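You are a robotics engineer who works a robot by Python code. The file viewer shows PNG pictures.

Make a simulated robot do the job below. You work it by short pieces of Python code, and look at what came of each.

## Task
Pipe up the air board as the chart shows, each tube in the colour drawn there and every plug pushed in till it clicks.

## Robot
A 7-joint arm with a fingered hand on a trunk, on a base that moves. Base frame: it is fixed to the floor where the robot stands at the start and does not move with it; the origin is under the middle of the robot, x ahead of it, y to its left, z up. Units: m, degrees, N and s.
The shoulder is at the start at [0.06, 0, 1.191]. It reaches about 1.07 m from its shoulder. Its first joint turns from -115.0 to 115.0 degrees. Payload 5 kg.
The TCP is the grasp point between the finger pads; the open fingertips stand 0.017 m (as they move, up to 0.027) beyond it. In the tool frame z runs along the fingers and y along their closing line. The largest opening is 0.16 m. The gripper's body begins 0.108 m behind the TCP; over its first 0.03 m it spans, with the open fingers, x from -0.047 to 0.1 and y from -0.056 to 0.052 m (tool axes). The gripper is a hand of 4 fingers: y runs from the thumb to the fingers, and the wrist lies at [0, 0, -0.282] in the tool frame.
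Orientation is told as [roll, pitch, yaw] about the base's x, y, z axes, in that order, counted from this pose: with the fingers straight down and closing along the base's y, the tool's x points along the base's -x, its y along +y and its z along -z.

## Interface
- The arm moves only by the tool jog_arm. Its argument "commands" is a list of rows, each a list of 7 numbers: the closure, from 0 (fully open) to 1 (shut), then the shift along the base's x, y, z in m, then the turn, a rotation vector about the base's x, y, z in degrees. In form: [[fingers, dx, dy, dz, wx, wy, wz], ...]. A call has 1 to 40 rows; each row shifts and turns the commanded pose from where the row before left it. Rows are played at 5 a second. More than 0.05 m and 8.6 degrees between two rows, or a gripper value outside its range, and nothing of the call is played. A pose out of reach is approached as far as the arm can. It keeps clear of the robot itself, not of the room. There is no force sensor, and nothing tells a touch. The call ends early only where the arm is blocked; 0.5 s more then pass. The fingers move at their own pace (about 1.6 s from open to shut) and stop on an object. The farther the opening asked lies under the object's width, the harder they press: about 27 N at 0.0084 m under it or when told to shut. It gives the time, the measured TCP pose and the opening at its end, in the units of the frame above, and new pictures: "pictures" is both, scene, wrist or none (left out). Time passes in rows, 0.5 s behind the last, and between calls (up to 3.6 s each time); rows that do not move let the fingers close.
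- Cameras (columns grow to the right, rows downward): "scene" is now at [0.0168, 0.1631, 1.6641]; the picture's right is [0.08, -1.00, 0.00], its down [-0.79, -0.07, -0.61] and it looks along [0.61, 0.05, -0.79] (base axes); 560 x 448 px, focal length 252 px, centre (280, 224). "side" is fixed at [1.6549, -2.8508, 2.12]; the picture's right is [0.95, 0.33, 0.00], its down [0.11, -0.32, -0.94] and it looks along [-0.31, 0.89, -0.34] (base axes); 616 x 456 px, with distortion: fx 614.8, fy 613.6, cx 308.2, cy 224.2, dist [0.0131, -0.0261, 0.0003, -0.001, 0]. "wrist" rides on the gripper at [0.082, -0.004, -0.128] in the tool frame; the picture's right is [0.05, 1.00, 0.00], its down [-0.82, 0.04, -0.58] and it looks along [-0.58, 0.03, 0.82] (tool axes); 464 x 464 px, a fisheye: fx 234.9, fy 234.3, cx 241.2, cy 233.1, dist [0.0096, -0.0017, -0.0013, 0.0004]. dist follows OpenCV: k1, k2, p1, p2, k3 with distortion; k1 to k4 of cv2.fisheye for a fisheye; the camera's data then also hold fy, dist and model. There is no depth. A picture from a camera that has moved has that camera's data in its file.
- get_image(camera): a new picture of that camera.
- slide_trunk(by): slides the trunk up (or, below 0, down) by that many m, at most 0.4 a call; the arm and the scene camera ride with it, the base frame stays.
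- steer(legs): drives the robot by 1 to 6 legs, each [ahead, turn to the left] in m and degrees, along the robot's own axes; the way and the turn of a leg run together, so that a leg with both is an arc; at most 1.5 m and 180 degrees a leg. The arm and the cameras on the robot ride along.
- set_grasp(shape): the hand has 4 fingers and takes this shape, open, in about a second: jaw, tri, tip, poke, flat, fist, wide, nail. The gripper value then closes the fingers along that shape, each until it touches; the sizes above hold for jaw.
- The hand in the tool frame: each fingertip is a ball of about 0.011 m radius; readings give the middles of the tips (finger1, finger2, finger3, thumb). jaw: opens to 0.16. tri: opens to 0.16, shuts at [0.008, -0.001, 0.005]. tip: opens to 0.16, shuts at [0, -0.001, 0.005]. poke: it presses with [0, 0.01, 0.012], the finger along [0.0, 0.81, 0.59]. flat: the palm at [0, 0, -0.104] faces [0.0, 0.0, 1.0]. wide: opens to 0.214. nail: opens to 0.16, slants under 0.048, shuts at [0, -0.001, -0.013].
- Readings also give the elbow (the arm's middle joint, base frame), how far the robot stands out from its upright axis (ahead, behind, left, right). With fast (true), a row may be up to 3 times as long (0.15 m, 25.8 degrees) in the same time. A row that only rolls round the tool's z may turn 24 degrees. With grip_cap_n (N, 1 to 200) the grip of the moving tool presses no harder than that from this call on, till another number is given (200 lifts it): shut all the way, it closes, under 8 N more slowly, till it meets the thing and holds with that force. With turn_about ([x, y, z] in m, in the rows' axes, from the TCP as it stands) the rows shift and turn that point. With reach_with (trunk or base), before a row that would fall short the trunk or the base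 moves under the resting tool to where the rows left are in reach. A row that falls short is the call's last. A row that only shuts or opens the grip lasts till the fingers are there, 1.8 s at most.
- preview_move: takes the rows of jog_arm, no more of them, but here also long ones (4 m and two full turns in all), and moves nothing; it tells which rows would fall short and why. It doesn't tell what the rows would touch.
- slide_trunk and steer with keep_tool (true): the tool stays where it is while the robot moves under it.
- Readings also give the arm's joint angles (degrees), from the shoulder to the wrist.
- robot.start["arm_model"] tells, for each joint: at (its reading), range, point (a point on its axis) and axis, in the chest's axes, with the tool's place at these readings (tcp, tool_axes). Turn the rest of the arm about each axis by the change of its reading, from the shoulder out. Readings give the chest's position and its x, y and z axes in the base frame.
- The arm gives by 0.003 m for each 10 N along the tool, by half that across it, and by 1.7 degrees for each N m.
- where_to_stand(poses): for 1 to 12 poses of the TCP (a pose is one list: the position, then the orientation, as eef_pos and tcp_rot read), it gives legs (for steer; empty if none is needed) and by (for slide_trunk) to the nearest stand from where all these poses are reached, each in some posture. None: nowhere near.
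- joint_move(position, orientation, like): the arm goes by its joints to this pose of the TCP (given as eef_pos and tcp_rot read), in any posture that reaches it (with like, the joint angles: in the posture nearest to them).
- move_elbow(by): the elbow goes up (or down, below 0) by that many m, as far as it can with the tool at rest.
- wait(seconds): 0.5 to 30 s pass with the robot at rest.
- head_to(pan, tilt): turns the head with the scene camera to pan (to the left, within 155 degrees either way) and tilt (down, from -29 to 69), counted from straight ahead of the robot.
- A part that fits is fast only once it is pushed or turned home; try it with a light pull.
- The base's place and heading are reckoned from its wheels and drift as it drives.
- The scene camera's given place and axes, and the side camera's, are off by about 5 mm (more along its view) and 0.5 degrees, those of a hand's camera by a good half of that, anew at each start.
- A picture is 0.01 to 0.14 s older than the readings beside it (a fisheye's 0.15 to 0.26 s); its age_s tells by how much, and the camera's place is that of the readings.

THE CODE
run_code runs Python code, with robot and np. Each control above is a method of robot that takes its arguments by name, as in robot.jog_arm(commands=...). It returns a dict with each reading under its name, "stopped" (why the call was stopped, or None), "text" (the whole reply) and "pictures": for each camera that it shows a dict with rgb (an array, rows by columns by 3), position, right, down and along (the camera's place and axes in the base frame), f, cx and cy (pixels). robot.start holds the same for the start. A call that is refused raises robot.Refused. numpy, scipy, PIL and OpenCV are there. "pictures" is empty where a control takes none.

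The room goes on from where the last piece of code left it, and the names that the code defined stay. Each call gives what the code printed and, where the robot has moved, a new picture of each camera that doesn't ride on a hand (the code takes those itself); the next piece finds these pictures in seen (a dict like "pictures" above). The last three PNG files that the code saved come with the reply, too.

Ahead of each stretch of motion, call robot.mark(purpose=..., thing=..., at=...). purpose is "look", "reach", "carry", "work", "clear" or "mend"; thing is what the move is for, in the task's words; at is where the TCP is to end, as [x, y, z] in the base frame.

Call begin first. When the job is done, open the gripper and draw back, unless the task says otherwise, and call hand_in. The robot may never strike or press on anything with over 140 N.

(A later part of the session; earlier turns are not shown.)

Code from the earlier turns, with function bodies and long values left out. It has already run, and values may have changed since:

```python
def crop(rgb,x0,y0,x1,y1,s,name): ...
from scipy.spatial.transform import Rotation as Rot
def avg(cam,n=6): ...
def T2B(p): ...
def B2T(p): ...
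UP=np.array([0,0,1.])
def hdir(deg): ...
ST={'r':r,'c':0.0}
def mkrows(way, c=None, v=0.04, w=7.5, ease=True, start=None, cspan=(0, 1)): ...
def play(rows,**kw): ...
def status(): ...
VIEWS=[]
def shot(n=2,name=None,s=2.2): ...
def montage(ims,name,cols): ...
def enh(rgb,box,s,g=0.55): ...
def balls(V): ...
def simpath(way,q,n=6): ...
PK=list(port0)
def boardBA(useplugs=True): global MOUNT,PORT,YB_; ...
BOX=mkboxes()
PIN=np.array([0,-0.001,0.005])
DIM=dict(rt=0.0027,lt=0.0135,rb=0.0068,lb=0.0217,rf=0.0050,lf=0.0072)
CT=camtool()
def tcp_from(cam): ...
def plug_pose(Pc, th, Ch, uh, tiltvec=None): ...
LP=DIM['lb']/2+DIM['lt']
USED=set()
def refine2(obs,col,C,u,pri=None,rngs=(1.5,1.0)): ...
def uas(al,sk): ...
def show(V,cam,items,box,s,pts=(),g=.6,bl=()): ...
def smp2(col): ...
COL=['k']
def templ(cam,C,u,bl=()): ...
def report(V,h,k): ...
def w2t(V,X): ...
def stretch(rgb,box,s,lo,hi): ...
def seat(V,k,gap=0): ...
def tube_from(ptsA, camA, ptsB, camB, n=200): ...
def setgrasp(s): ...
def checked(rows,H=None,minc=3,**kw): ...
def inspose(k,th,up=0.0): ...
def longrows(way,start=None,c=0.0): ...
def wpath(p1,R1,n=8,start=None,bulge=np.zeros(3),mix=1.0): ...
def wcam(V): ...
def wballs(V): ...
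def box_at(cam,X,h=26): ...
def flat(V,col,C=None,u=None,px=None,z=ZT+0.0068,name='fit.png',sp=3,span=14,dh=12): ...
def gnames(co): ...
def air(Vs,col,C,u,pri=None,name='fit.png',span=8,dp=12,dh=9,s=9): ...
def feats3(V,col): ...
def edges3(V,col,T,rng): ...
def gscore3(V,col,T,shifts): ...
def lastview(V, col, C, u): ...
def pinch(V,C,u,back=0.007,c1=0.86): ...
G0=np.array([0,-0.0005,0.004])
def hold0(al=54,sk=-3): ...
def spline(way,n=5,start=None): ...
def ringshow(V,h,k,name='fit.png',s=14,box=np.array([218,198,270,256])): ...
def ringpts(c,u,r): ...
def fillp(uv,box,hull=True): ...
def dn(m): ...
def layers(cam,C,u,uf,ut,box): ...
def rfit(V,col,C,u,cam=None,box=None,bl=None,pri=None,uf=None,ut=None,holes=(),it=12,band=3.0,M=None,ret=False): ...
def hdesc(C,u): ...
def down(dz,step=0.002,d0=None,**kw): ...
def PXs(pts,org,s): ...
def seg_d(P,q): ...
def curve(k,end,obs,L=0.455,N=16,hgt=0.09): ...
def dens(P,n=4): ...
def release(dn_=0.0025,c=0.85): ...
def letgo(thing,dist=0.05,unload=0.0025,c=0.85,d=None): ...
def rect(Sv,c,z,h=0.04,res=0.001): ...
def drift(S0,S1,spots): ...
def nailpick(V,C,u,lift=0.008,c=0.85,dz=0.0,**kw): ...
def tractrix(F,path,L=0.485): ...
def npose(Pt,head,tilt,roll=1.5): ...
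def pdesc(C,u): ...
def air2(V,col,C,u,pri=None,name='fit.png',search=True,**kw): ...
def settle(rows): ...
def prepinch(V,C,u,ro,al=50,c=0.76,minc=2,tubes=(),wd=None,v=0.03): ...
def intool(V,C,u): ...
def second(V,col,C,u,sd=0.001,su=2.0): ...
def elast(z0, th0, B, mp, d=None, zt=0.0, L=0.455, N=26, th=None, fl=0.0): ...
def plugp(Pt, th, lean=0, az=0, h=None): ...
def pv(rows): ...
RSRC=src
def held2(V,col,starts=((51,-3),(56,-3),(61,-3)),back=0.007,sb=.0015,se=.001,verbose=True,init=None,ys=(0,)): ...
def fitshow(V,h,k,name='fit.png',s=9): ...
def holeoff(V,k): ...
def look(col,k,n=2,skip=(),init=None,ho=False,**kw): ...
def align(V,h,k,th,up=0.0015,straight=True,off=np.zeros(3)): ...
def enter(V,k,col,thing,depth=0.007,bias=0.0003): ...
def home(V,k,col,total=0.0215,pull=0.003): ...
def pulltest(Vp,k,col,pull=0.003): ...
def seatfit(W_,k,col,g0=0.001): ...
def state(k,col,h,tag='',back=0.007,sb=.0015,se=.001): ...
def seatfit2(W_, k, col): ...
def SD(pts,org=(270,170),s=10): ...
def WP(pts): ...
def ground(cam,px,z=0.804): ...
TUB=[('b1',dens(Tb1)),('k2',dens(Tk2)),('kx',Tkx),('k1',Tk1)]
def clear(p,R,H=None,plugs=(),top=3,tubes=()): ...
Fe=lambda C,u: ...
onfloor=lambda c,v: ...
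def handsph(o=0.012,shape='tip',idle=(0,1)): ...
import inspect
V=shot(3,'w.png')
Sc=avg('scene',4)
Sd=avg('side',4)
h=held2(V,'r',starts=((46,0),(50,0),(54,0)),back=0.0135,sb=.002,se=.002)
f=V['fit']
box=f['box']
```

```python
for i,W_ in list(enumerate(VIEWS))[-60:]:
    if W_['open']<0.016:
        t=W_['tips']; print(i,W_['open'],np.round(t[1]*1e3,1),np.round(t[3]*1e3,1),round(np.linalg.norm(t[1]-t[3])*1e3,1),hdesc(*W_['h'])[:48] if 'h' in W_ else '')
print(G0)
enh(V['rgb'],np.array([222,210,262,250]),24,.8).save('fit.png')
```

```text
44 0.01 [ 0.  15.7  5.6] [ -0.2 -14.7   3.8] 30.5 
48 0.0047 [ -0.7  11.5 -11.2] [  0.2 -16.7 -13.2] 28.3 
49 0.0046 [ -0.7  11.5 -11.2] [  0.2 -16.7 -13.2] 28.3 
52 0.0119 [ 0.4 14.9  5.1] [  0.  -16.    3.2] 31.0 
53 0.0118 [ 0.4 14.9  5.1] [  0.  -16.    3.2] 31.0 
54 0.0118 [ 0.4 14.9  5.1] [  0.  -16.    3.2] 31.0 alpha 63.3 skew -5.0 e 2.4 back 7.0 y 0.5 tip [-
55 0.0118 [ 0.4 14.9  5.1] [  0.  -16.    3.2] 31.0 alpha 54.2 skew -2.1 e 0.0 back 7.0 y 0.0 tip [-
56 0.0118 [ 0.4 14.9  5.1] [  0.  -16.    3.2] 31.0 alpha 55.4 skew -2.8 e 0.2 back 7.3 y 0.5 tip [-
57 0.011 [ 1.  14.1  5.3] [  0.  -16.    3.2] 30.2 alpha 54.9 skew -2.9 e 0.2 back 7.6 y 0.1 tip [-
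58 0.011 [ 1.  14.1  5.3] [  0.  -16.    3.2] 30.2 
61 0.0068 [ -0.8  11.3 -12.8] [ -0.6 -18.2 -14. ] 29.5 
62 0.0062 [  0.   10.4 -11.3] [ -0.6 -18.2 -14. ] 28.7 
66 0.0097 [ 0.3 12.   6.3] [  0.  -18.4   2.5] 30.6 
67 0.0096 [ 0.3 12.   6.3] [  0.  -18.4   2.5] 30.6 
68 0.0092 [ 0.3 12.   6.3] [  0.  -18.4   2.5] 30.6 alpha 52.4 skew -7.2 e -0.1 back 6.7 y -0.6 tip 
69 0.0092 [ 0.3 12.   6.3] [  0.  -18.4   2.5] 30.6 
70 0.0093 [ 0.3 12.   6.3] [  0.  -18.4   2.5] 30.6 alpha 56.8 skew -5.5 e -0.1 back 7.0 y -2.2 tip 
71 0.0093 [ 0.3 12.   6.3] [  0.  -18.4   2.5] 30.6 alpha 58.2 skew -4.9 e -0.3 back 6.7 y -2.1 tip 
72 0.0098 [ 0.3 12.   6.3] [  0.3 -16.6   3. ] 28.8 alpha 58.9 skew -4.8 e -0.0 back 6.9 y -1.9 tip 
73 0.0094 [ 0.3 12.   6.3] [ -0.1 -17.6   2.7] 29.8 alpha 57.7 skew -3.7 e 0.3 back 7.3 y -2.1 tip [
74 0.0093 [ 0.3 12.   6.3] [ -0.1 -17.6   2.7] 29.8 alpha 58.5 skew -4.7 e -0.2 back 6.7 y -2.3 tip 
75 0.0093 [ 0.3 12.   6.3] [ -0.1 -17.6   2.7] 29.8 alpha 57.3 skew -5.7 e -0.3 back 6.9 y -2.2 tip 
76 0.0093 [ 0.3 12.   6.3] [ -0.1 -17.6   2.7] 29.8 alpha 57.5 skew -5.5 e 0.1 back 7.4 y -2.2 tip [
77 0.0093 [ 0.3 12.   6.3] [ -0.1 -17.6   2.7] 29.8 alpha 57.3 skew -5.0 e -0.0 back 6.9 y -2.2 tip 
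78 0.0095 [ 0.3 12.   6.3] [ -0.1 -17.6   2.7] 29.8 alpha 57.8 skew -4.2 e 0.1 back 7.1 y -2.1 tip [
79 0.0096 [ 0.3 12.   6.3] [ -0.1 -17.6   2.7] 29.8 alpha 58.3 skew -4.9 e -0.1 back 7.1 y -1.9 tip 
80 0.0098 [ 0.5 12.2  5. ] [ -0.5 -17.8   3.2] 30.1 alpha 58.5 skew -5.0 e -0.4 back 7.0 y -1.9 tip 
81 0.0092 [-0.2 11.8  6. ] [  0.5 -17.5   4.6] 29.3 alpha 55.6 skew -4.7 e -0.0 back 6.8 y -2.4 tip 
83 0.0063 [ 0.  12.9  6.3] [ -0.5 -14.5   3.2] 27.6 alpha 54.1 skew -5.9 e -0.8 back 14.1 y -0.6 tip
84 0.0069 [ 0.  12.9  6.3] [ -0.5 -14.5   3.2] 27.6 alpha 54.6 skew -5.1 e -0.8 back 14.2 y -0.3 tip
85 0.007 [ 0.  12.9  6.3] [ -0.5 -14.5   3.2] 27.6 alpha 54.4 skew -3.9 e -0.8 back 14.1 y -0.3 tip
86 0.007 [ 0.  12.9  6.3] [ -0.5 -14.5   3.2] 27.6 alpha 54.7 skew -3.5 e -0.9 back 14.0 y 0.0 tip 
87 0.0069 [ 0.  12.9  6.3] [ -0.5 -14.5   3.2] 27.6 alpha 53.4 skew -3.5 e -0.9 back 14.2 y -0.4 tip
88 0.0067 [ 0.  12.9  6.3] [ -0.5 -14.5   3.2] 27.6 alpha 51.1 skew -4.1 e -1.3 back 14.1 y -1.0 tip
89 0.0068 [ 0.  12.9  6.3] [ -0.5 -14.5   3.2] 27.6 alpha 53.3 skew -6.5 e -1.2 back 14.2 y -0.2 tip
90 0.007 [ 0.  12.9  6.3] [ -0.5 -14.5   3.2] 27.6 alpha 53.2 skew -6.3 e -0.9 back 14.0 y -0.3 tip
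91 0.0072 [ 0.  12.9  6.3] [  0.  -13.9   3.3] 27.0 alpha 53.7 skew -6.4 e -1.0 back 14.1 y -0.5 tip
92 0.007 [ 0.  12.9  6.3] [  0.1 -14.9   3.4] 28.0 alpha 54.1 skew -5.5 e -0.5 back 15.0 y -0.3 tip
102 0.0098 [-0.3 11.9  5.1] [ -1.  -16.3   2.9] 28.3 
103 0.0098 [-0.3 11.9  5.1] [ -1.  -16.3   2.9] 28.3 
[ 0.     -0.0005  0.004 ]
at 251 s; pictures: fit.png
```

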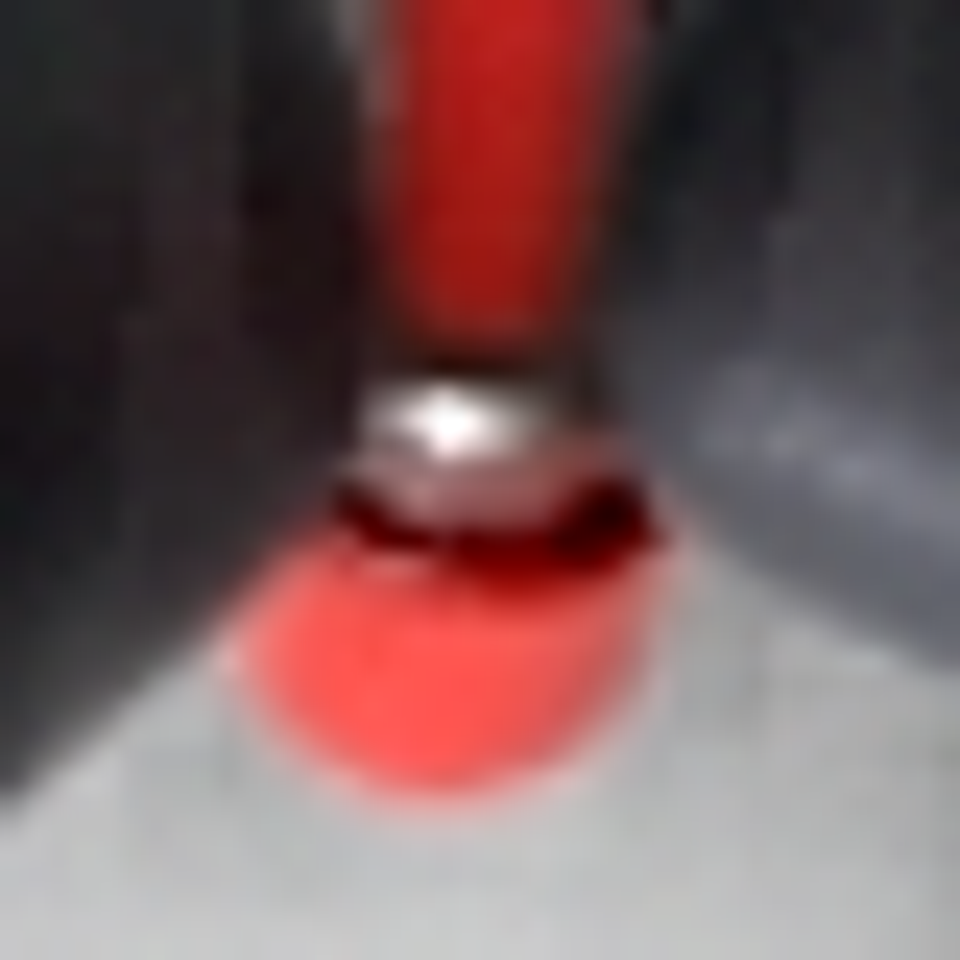

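```python
def hinit(al,sk,e,back,y=0):
    u=uas(al,sk); nn=np.array([u[2],0,-u[0]]); return G0+u*back*1e-3+nn*e*1e-3+[0,y*1e-3,0],u
res=[]
for ini in [hinit(54,-5,-1.5,14),hinit(51,-5,-2.5,14),hinit(57,-5,-1,12),hinit(52,-5,-3,10)]:
    h=held2(V,'r',init=ini,back=0.013,sb=.003,se=.002); res.append((h,V['fit']))
f=res[0][1]; box=f['box']
montage([show(V,CT,[h_],box,9) for h_,_ in res[:3]]+[show(VIEWS[85],CT,[VIEWS[85]['h']],box,9)]+[enh(res[0][1]['img'],box,9,.6),enh(V['rgb'],box,9,.6)],'fit.png',3)
```

```text
alpha 52.5 skew -2.1 e -2.5 back 12.7 y -1.1 tip [-30.9  -2.9  24.5] cost 296 419
   alpha 52.1 skew -1.6 e -2.4 back 13.1 y -1.2 tip [-31.   -2.7  25.1] cost 267 406
   alpha 52.5 skew -2.1 e -2.5 back 12.5 y -1.1 tip [-30.8  -2.9  24.4] cost 302 448
   alpha 52.6 skew -2.0 e -2.5 back 12.5 y -1.1 tip [-30.8  -2.9  24.4] cost 301 418
at 251 s; pictures: fit.png
```

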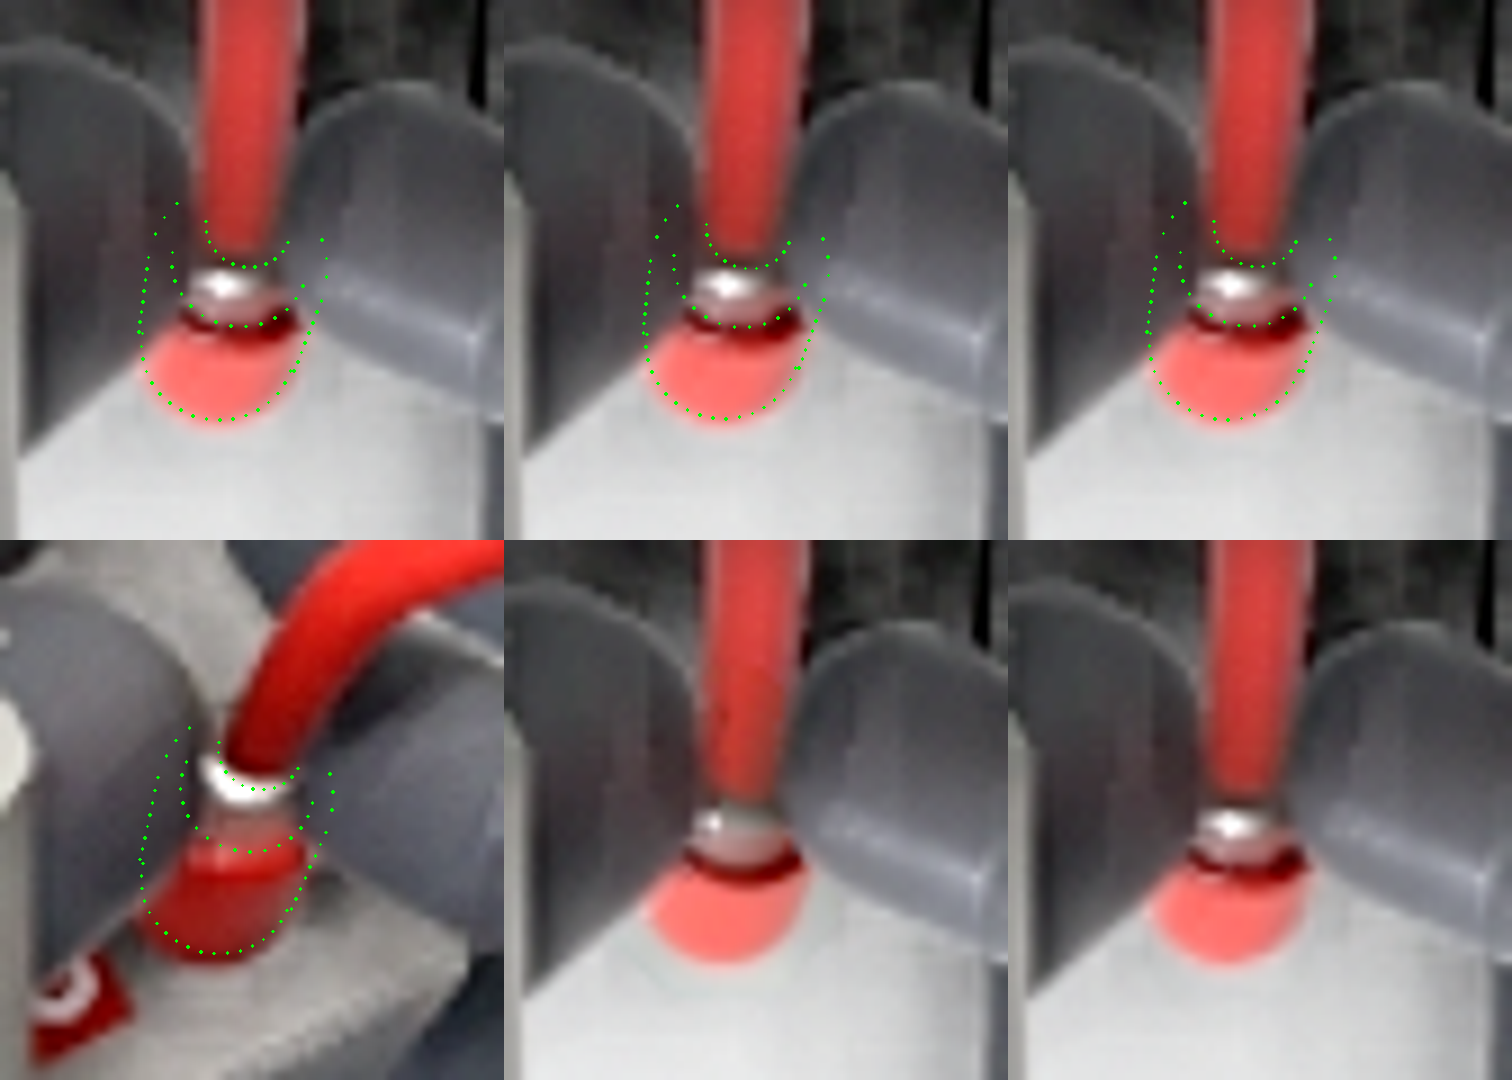

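```python
h=res[1][0]
p,R=ST['cmd']; u=R@h[1]; print('plug at',B2T(p+R@h[0]),'head',np.degrees(np.arctan2(u[1],u[0]))%360,'pitch',-np.degrees(np.arcsin(u[2])))
TU=[t for t in TUB if t[0] in('b1','k2')]
for th in (-25,-31,-37,-43,-50):
    pe,Re=plug_pose(PORT['P']+UP*0.0109,th,*h); print(th,clear(pe,Re,handsph(0.01),plugs=USED,tubes=TU,top=4),'| open',clear(pe,Re,handsph(0.028),plugs=USED,tubes=TU,top=3))
TH=-37
way=[(p+UP*0.045+T2B([-0.004,0,0]),R),plugp([0.755,0.115,0.925],62,33,80,h),plugp([0.675,0.21,0.975],22,16,70,h),plugp([0.648,0.325,0.965],-22,4,50,h),plugp([0.683,0.366,0.922],TH,0,0,h),plug_pose(PORT['P']+UP*(LP+0.010),TH,*h)]
rows=settle(mkrows(spline(way),v=0.03,w=7.5))
checked(rows,plugs=USED,tubes=TU)
pp_,RR=ST['cmd']
for i,row in enumerate(rows):
    pp_=pp_+row[1:4]; RR=Rot.from_rotvec(np.radians(row[4:7])).as_matrix()@RR
    tip=pp_+RR@(h[0]+h[1]*LP)
    print(i,np.round(B2T(tip),3),clear(pp_,RR,plugs=USED,tubes=TU,top=2),[round(float(np.linalg.norm(P-tip,axis=1).min()),3) for _,P in TU])
simpath(way,np.array(ST['r']['joint angles']))
```

```text
plug at [0.7862 0.0688 0.8172] head 285.08278505756573 pitch 30.531775960295008
-25 [(-7.0, 'fcaps', 'f30'), (5.5, 'valves', 'f30'), (8.4, 'plug RA', 'f11'), (10.1, 'Pblock', 'thn')] | open [(-7.0, 'fcaps', 'f30'), (5.0, 'plug RA', 'f2k1'), (5.5, 'valves', 'f30')]
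-31 [(1.0, 'fcaps', 'f30'), (8.6, 'plug regP', 'th2'), (10.1, 'Pblock', 'thn'), (11.2, 'plug RA', 'f11')] | open [(1.0, 'fcaps', 'f30'), (3.2, 'plug regP', 'th2'), (8.5, 'plug RA', 'f2k1')]
-37 [(5.8, 'plug regP', 'th2'), (8.7, 'fcaps', 'f30'), (10.1, 'Pblock', 'thn'), (12.7, 'valves', 'f2n')] | open [(0.8, 'plug regP', 'thk2'), (8.7, 'fcaps', 'f30'), (9.4, 'valves', 'f2n')]
-43 [(2.9, 'plug regP', 'th2'), (10.1, 'Pblock', 'thn'), (12.9, 'valves', 'f2n'), (15.6, 'fcaps', 'f30')] | open [(-0.6, 'plug regP', 'th2'), (9.6, 'valves', 'f2n'), (9.8, 'Pblock', 'thn')]
-50 [(2.0, 'plug regP', 'th2'), (10.1, 'Pblock', 'thn'), (13.4, 'valves', 'f2n'), (19.0, 'stBh', 'f3k1')] | open [(0.0, 'plug regP', 'th2'), (9.8, 'Pblock', 'thn'), (10.1, 'valves', 'f2n')]
rows 24 clear ((-11.3, 'b1', 'f21'), 0) every row is in reach
0 [0.782 0.048 0.819] [(-12.0, 'b1', 'f21'), (0.7, 'k2', 'f20')] [0.067, 0.036]
1 [0.779 0.048 0.848] [(-9.0, 'k2', 'f20'), (1.8, 'b1', 'f2k1')] [0.058, 0.027]
2 [0.775 0.054 0.875] [(8.6, 'k2', 'f2n'), (16.3, 'b1', 'f2n')] [0.059, 0.038]
3 [0.769 0.066 0.889] [(21.1, 'k2', 'f2n'), (24.0, 'b1', 'f2n')] [0.06, 0.046]
4 [0.763 0.079 0.897] [(26.8, 'k2', 'f2n'), (28.7, 'b1', 'f2n')] [0.06, 0.05]
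5 [0.757 0.093 0.902] [(30.0, 'k2', 'f2n'), (31.8, 'b1', 'f2n')] [0.059, 0.052]
6 [0.749 0.109 0.907] [(33.7, 'k2', 'f2n'), (34.8, 'b1', 'f2n')] [0.06, 0.056]
7 [0.738 0.126 0.914] [(38.7, 'k2', 'f2n'), (39.3, 'b1', 'f2n')] [0.062, 0.062]
8 [0.726 0.143 0.923] [(44.8, 'b1', 'f2n'), (45.5, 'k2', 'f2n')] [0.066, 0.069]
9 [0.712 0.16  0.931] [(47.3, 'b1', 'thn'), (53.6, 'k2', 'f2n')] [0.07, 0.077]
10 [0.697 0.176 0.94 ] [(47.4, 'b1', 'thn'), (61.7, 'k2', 'thn')] [0.074, 0.085]
11 [0.682 0.193 0.947] [(48.4, 'b1', 'thn'), (65.1, 'k2', 'thn')] [0.076, 0.091]
12 [0.667 0.211 0.954] [(51.0, 'b1', 'thn'), (69.4, 'k2', 'thn')] [0.076, 0.096]
13 [0.652 0.229 0.958] [(54.3, 'b1', 'thn'), (74.6, 'k2', 'thn')] [0.075, 0.098]
14 [0.641 0.248 0.96 ] [(56.7, 'b1', 'thn'), (72.0, 'plug RA', 'thn')] [0.073, 0.097]
15 [0.635 0.268 0.959] [(54.8, 'b1', 'thn'), (65.4, 'plug RA', 'thn')] [0.067, 0.095]
16 [0.634 0.288 0.954] [(52.0, 'b1', 'thn'), (58.3, 'plug RA', 'thn')] [0.059, 0.089]
17 [0.639 0.308 0.948] [(49.4, 'b1', 'thn'), (51.9, 'plug RA', 'thn')] [0.048, 0.08]
18 [0.649 0.327 0.939] [(42.7, 'b1', 'f2n'), (48.7, 'plug RA', 'f2n')] [0.039, 0.07]
19 [0.663 0.346 0.928] [(33.7, 'b1', 'f2n'), (34.9, 'plug RA', 'f2n')] [0.039, 0.062]
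20 [0.678 0.362 0.908] [(24.8, 'plug RA', 'f2n'), (27.5, 'b1', 'f2n')] [0.049, 0.059]
21 [0.688 0.367 0.881] [(19.6, 'plug RA', 'f20'), (22.6, 'plug regP', 'thk2')] [0.056, 0.057]
22 [0.691 0.368 0.867] [(10.9, 'plug regP', 'thk2'), (16.6, 'plug RA', 'f2k1')] [0.061, 0.059]
23 [0.691 0.368 0.867] [(10.9, 'plug regP', 'thk2'), (16.6, 'plug RA', 'f2k1')] [0.061, 0.059]
[-33.  66. -30.  86.  21.  41.  -7.] 0.0001
[ -3.  46.   6. 109.  52.  12. -28.] 0.0
[ 19.  60.  55. 133.  60. -71.  35.] 0.0
[ -18.   68.   49.  106.  106. -107.   86.] 0.0
[ -28.   78.   45.   82.  114. -110.   90.] 0.0
[ -29.   82.   45.   78.  111. -109.   89.] 0.0
at 251 s; pictures: scene, side
```

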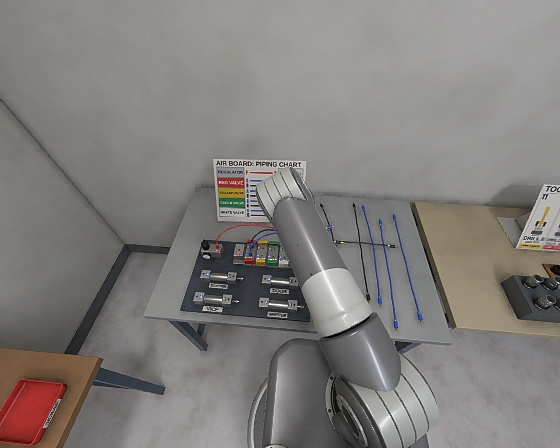

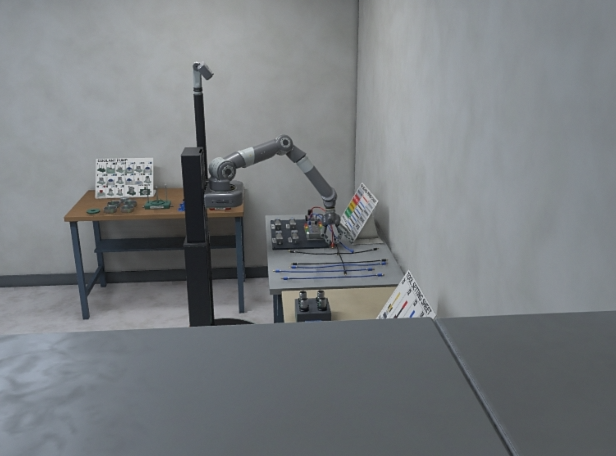

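```python
robot.mark(purpose='carry',thing='red tube plug to valve block P',at=[float(x) for x in way[-1][0]])
play(rows); status()
V,h=look('r','P',init=h,back=0.013,sb=.002,se=.002)
```

```text
t 256.3 tcp [0.491  0.6072 0.9074] T [0.6892 0.3671 0.9074] rot [2.9, 52.3, 169.3] open 0.0086 | meas-cmd mm [-0.4 -0.3  0.4] deg [-0.27 -0.2  -0.2 ] q [-27.0, 84.4, 48.1, 77.4, 109.8, -112.8, 90.2]
loc {'YB': [0.1, -0.0], 'YA': [-0.1, 0.1], 'GA': [-0.0, 0.1], 'WB': [0.0, -0.2], 'WA': [-0.0, 0.0], 'doB': [0.0, -0.1]} dv [-1.4   0.74 -0.56  0.08 -0.01  0.05]
   alpha 60.2 skew -1.9 e -2.3 back 13.1 y -1.4 tip [-33.6  -3.2  20.6] cost 145 332
tip-hole (a,b,z) mm [-5.6  4.5 10. ] lean (a,b) deg [-6.3  4.8]
tcp(vis)-cmd mm [-1.7  1.3 -0.7]
at 256 s; pictures: scene, side, w.png, fit.png
```

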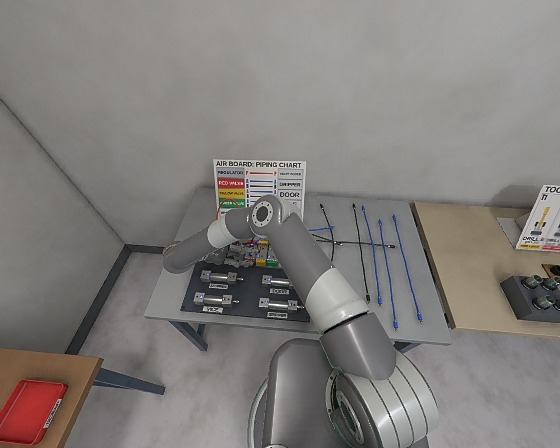

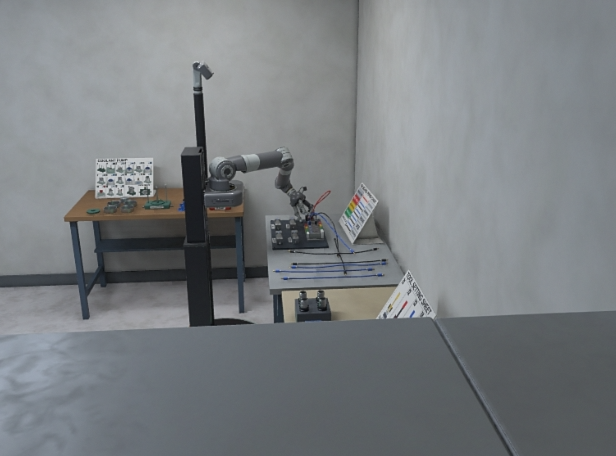

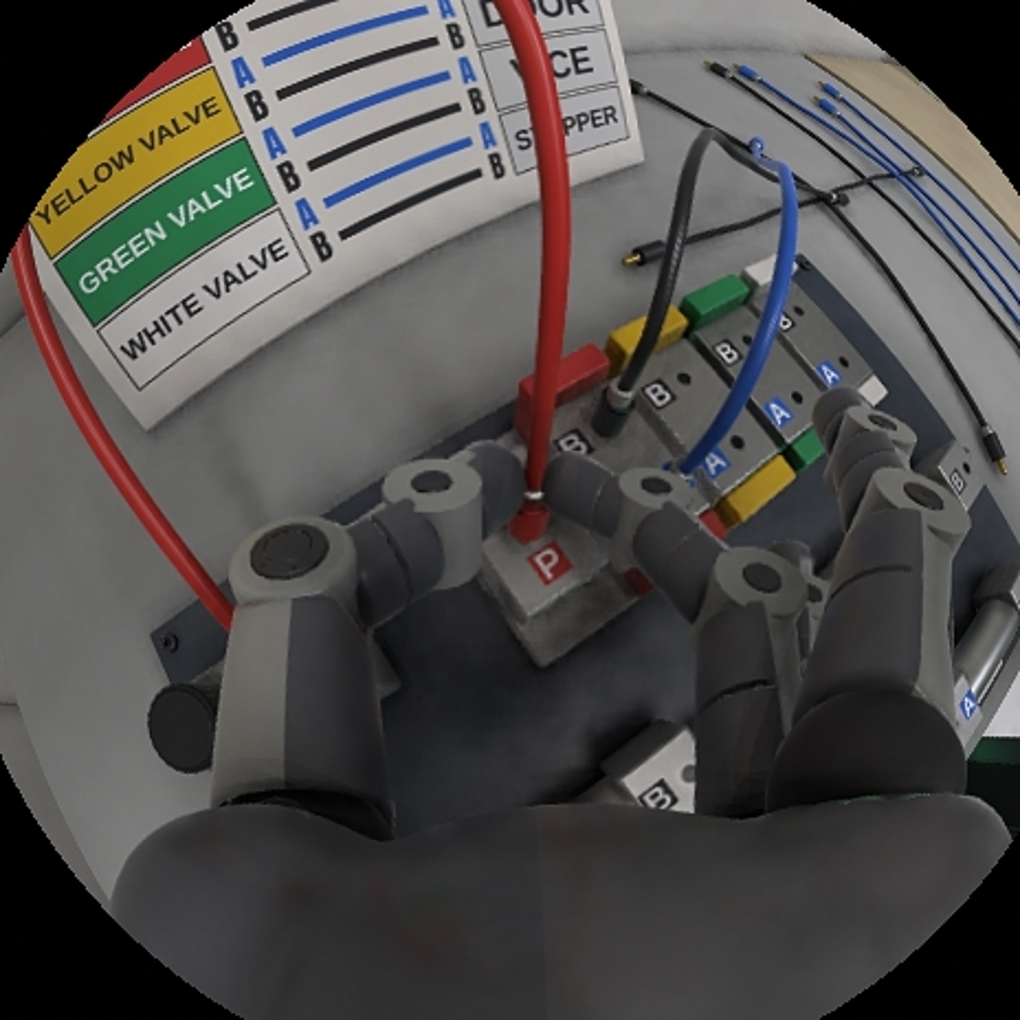

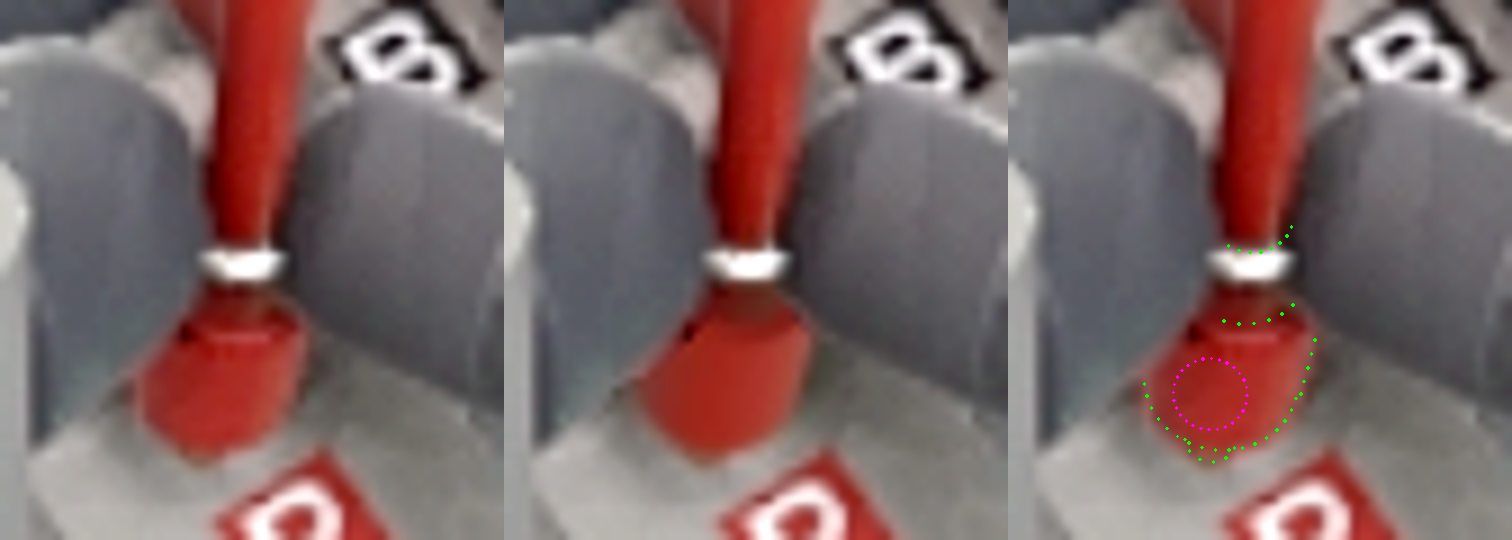

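```python
for th in (-31,-34,-37,-40,-43):
    pe,Re=plug_pose(PORT['P']+UP*0.0109,th,*h); print(th,clear(pe,Re,handsph(0.009),plugs=USED,top=4),'| open',clear(pe,Re,handsph(0.024),plugs=USED,top=3))
print(pv(mkrows([plug_pose(PORT['P']+UP*(LP+.002),-37,*h),plug_pose(PORT['P']+UP*(LP-.022),-37,*h)],v=.008,w=4)))
```

```text
-31 [(-1.7, 'fcaps', 'f30'), (9.0, 'plug regP', 'th2'), (11.2, 'valves', 'f30'), (11.4, 'Pblock', 'thn')] | open [(-1.7, 'fcaps', 'f30'), (4.6, 'plug regP', 'th2'), (10.2, 'plug RA', 'f20')]
-34 [(2.3, 'fcaps', 'f30'), (6.6, 'plug regP', 'th2'), (11.4, 'Pblock', 'thn'), (13.4, 'valves', 'f2n')] | open [(2.1, 'plug regP', 'th2'), (2.3, 'fcaps', 'f30'), (10.9, 'valves', 'f2n')]
-37 [(4.6, 'plug regP', 'th2'), (6.2, 'fcaps', 'f30'), (11.4, 'Pblock', 'thn'), (13.3, 'valves', 'f2n')] | open [(0.3, 'plug regP', 'th2'), (6.2, 'fcaps', 'f30'), (10.9, 'valves', 'f2n')]
-40 [(3.4, 'plug regP', 'th2'), (9.9, 'fcaps', 'f30'), (11.4, 'Pblock', 'thn'), (13.4, 'valves', 'f2n')] | open [(-0.5, 'plug regP', 'thk2'), (9.9, 'fcaps', 'f30'), (11.0, 'valves', 'f2n')]
-43 [(0.9, 'plug regP', 'th2'), (11.4, 'Pblock', 'thn'), (13.4, 'fcaps', 'f30'), (13.4, 'valves', 'f2n')] | open [(-2.4, 'plug regP', 'th2'), (11.1, 'Pblock', 'thn'), (11.1, 'valves', 'f2n')]
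every row is in reach
at 256 s; pictures: scene, side
```

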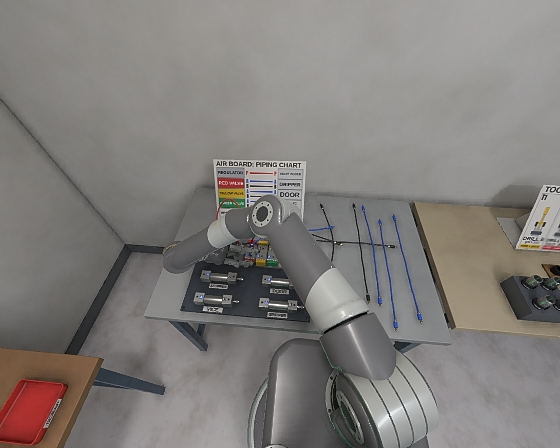

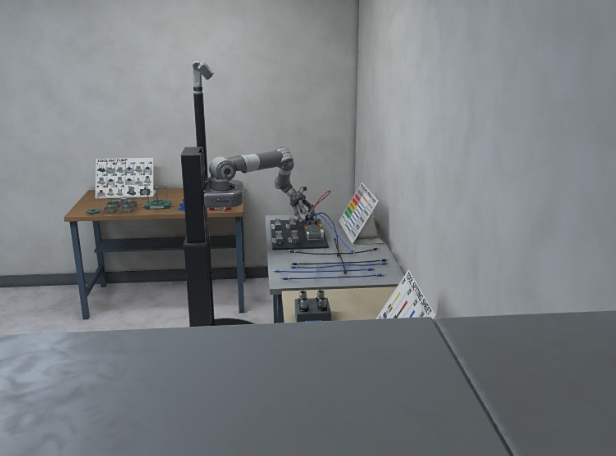

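```python
w_=hdir(203-37)
align(V,h,'P',-37,up=0.002,off=w_*0.0005)
V,h=look('r','P',init=h,back=0.013,sb=.002,se=.002,ho=True)
```

```text
t 257.4 tcp [0.4912 0.6083 0.8997] T [0.6898 0.368  0.8997] rot [3.7, 60.2, 170.4] open 0.0086 | meas-cmd mm [-1.3  1.4  0.5] deg [-0.21 -0.19 -0.2 ] q [-32.3, 86.7, 43.0, 73.5, 110.6, -117.0, 94.6]
loc {'YB': [-0.0, 0.0], 'YA': [0.0, 0.2], 'GA': [-0.1, -0.1], 'WB': [0.2, 0.1], 'doB': [-0.1, -0.1]} dv [-1.37 -0.01 -1.68  0.15  0.03  0.03]
   alpha 60.9 skew -1.1 e -2.2 back 13.1 y -1.1 tip [-33.8  -2.3  20.3] cost 295 449
tip-hole (a,b,z) mm [-0.4 -0.2  1.4] lean (a,b) deg [-1.1 -0.2]
hole shift px [0.32 0.24] mm [-0.3 -0.1  0. ] gain 6
tcp(vis)-cmd mm [-0.9  1.3 -1.3]
at 258 s; pictures: scene, side, w.png, fit.png
```

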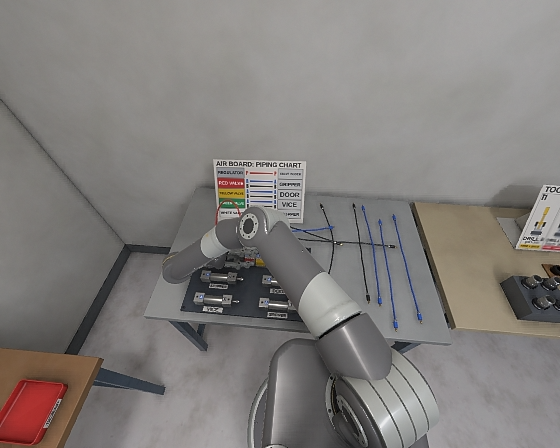

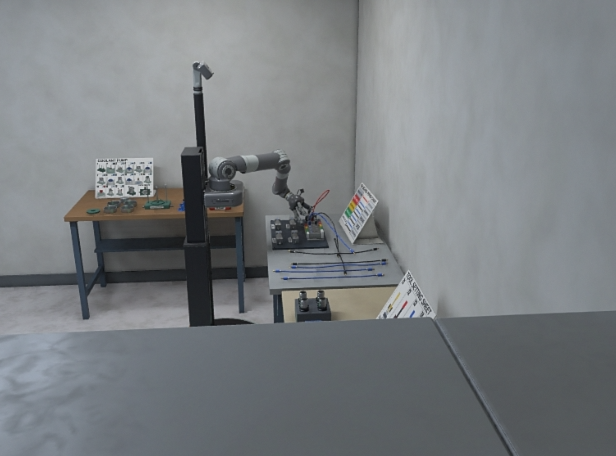

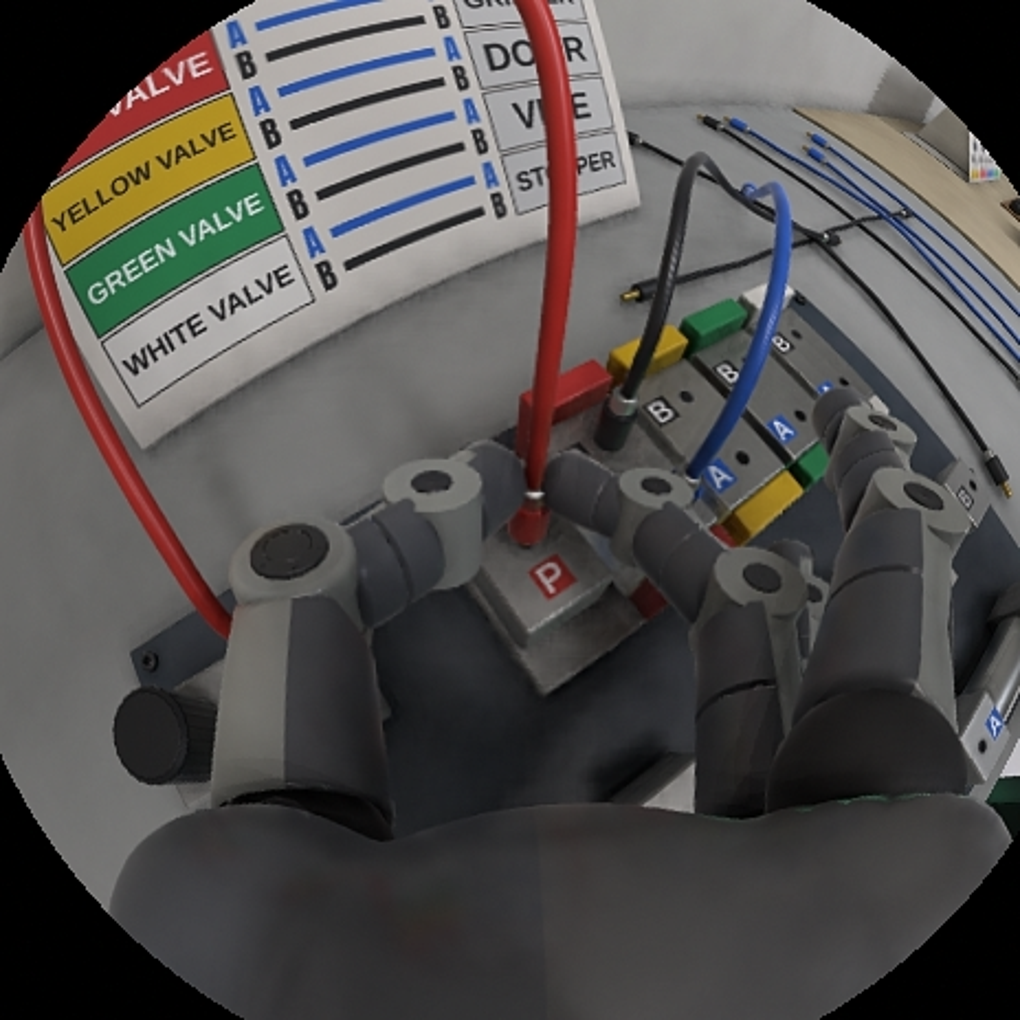

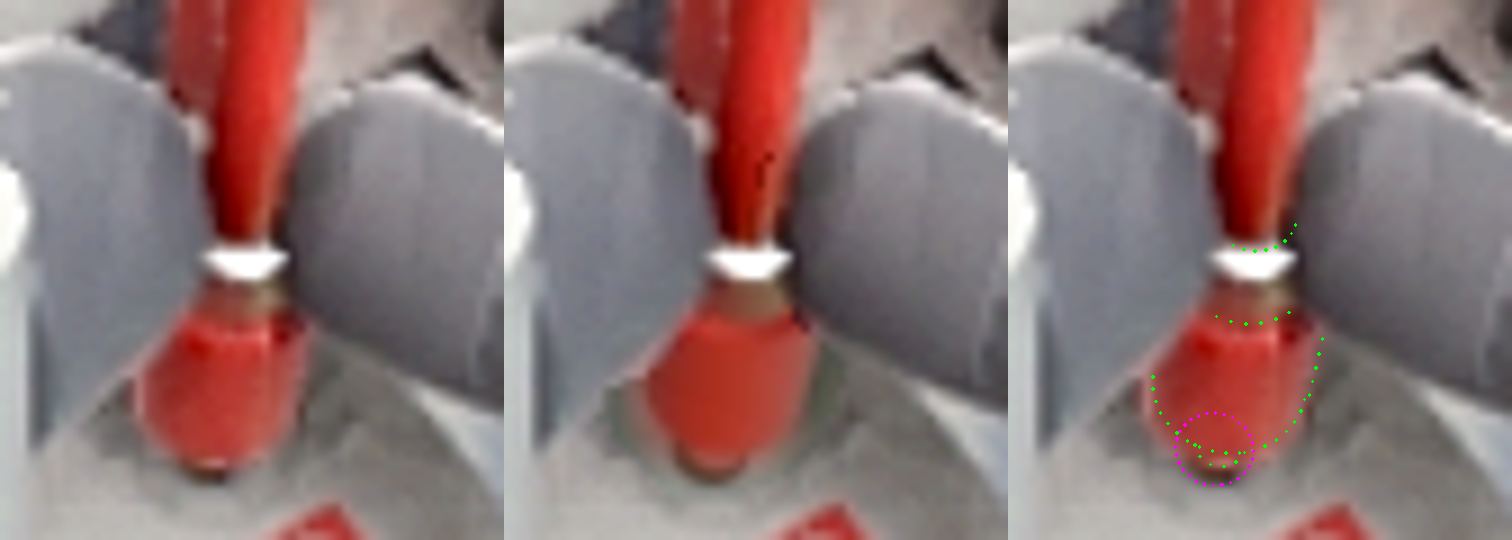

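```python
V['tip']=V['tip']+T2B([0.0004,0.0005,0])
_look=look
def look(col,k,n=2,skip=(),init=None,ho=False,**kw):
    kw={**HP,**kw}; return _look(col,k,n=n,skip=skip,init=init,ho=ho,**kw)
HP=dict(back=0.013,sb=.002,se=.002)
V1,h=enter(V,'P','r','red tube plug into valve block P')
print('lag',((tcp_from(V1['cam'])[0]-ST['cmd'][0])[2]-ST['lag0'])*1e3)
```

```text
t 258.8 tcp [0.4912 0.6084 0.8934] T [0.6899 0.3681 0.8934] rot [3.4, 60.4, 170.0] open 0.0089 | meas-cmd mm [-0.9  1.9  2.6] deg [-0.1  -0.41 -0.34] q [-32.7, 87.5, 42.6, 72.6, 110.1, -116.6, 94.6]
loc {'YB': [0.1, 0.1], 'YA': [0.0, -0.0], 'doB': [0.0, -0.2], 'grA': [-0.2, 0.1]} dv [-0.56 -0.79 -0.92 -0.06 -0.03 -0.05]
   alpha 61.9 skew 0.4 e -1.9 back 13.5 y -1.2 tip [-34.3  -1.4  20.1] cost 208 455
tip-hole (a,b,z) mm [-1.  -0.4 -4.5] lean (a,b) deg [-2.3 -0.8]
tcp(vis)-cmd mm [-0.4  1.8  1.6]
lag 2.820530826595835
at 259 s; pictures: scene, side, w.png, fit.png
```

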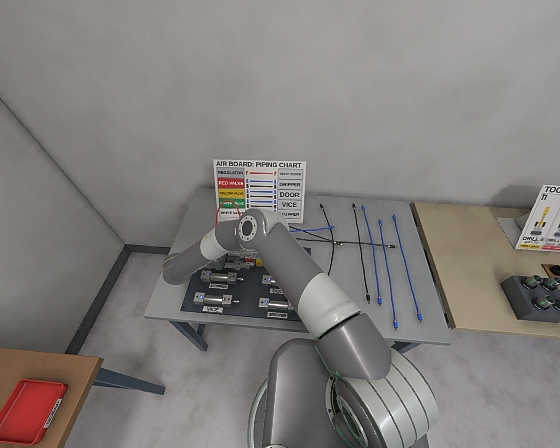

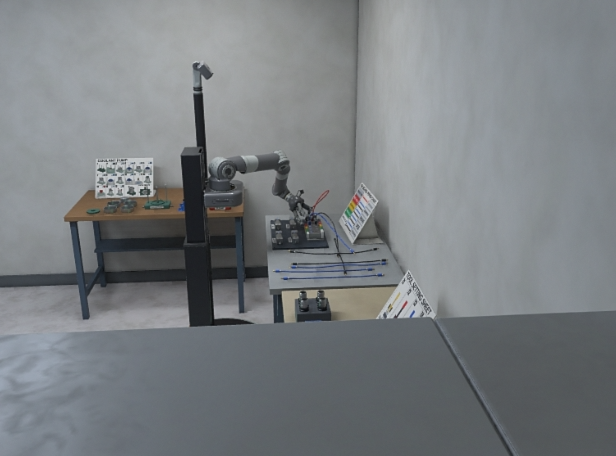

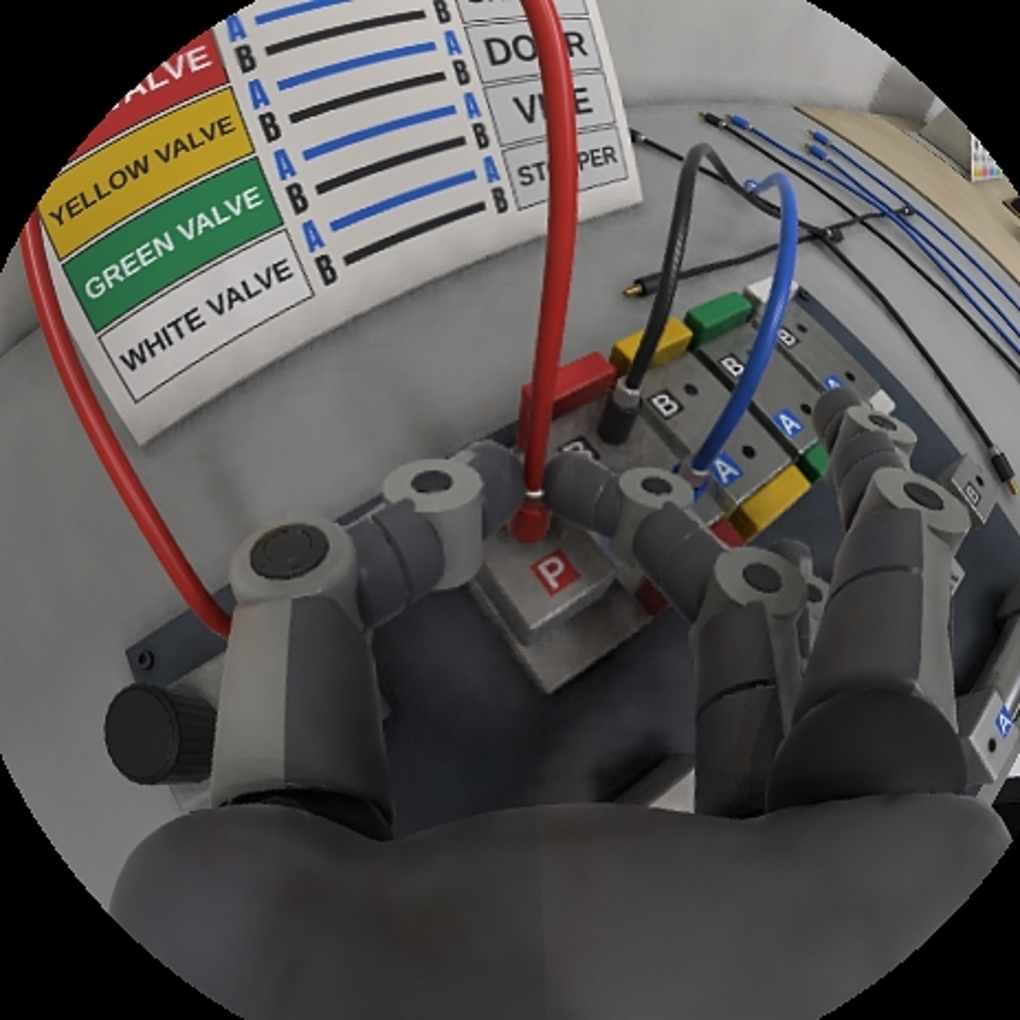

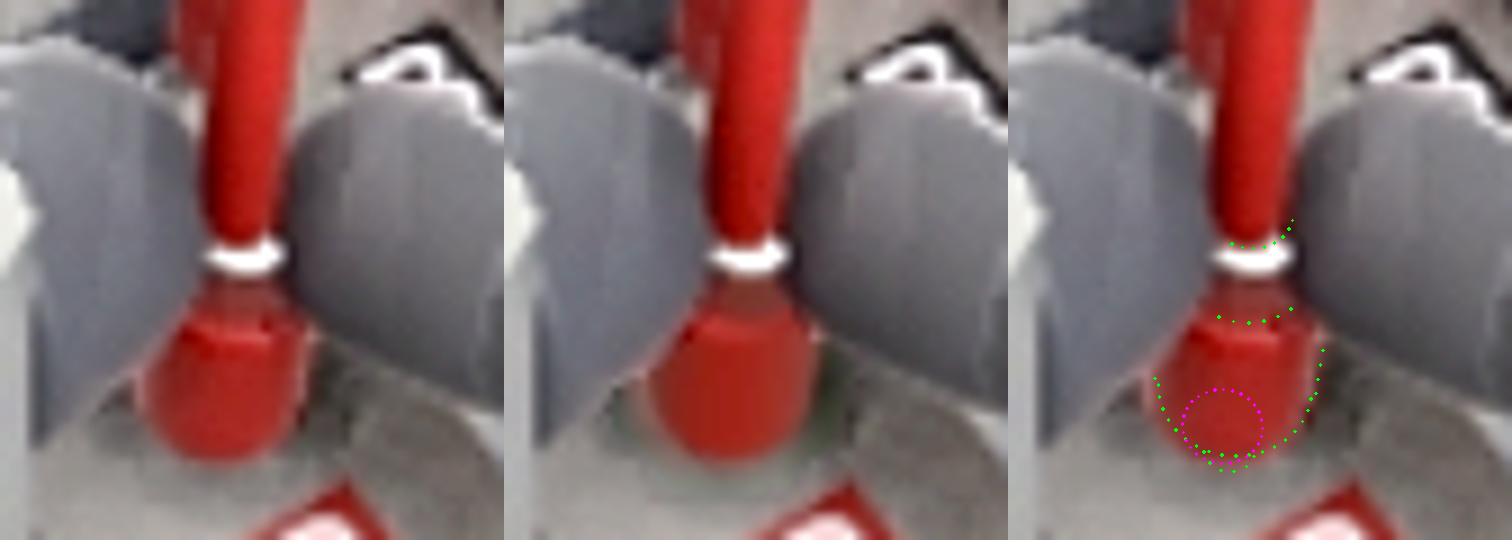

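```python
def push(V,k,col,total=0.021,lat=0.15):
    dz=ST['cmd'][0][2]-(ST['zc']-total); R=tcp_from(V['cam'])[1]; w=-R[:,2]*[1,1,0]; w/=np.linalg.norm(w)
    n=max(1,int(round(dz/0.0028))); d=(-UP*dz+w*LATS*lat*dz)/n
    play([[1]+list(map(float,d))+[0,0,0]]*n); status(); Vp,h=look(col,k,init=V['h'])
    lag=(tcp_from(Vp['cam'])[0]-ST['cmd'][0])[2]-ST['lag0']; print('PUSH depth %.1f lag %.1f'%((Vp['tip']-PORT[k])[2]*1e3,lag*1e3)); return Vp,h
# which way does the arm yield sideways under the push? (earlier: toward the wrist or away)
for W_ in VIEWS[83:93]:
    if 'cam' in W_ and 'Q' in W_: print(np.round(W_['Q']*1e3,1),np.round(W_['lag']*1e3,1))
LATS=0
Vp,h=push(V1,'P','r')
```

```text
[ 0.4  0.7 29.1] [-2.2 -1.5 -0.4]
[-0.5  0.5 28.6] [-2.  -1.7  3.2]
[-1.5  0.2 26.4] [-1.8 -1.9  4.9]
[-1.9  0.1 26.2] [-0.9 -2.   8.7]
[-0.6  0.3 26.8] [-2.7 -1.9 -0.1]
[ 1.4  0.3 28.1] [-2.5 -1.9 -4.9]
[ 0.4  0.4 33.5] [-3.4 -1.8 -2.4]
[-0.4  0.1 27. ] [-3.6 -2.1  9. ]
[-1.  -0.1 26.4] [-3.2 -2.3 14. ]
[ 0.6  0.4 27.8] [-2.8 -1.8 -0.8]
t 260.1 tcp [0.4905 0.6073 0.8858] T [0.6888 0.3674 0.8858] rot [3.1, 60.7, 170.1] open 0.0098 | meas-cmd mm [-1.6  0.8  9. ] deg [-0.   -0.73  0.02] q [-32.8, 89.0, 43.1, 71.3, 109.0, -117.1, 94.6]
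loc {'YB': [0.0, -0.0], 'YA': [-0.1, 0.1], 'WB': [0.1, -0.0], 'WA': [-0.1, 0.0], 'doB': [-0.0, -0.1]} dv [-0.25  0.62 -0.77  0.02  0.06  0.06]
   alpha 62.7 skew -0.6 e -1.9 back 13.3 y -0.9 tip [-34.3  -1.8  19.6] cost 262 488
tip-hole (a,b,z) mm [ -1.2   0.6 -10.5] lean (a,b) deg [-2.2  0.4]
tcp(vis)-cmd mm [-0.6  2.3  9.4]
PUSH depth -10.5 lag 10.6
at 260 s; pictures: scene, side, w.png, fit.png
```

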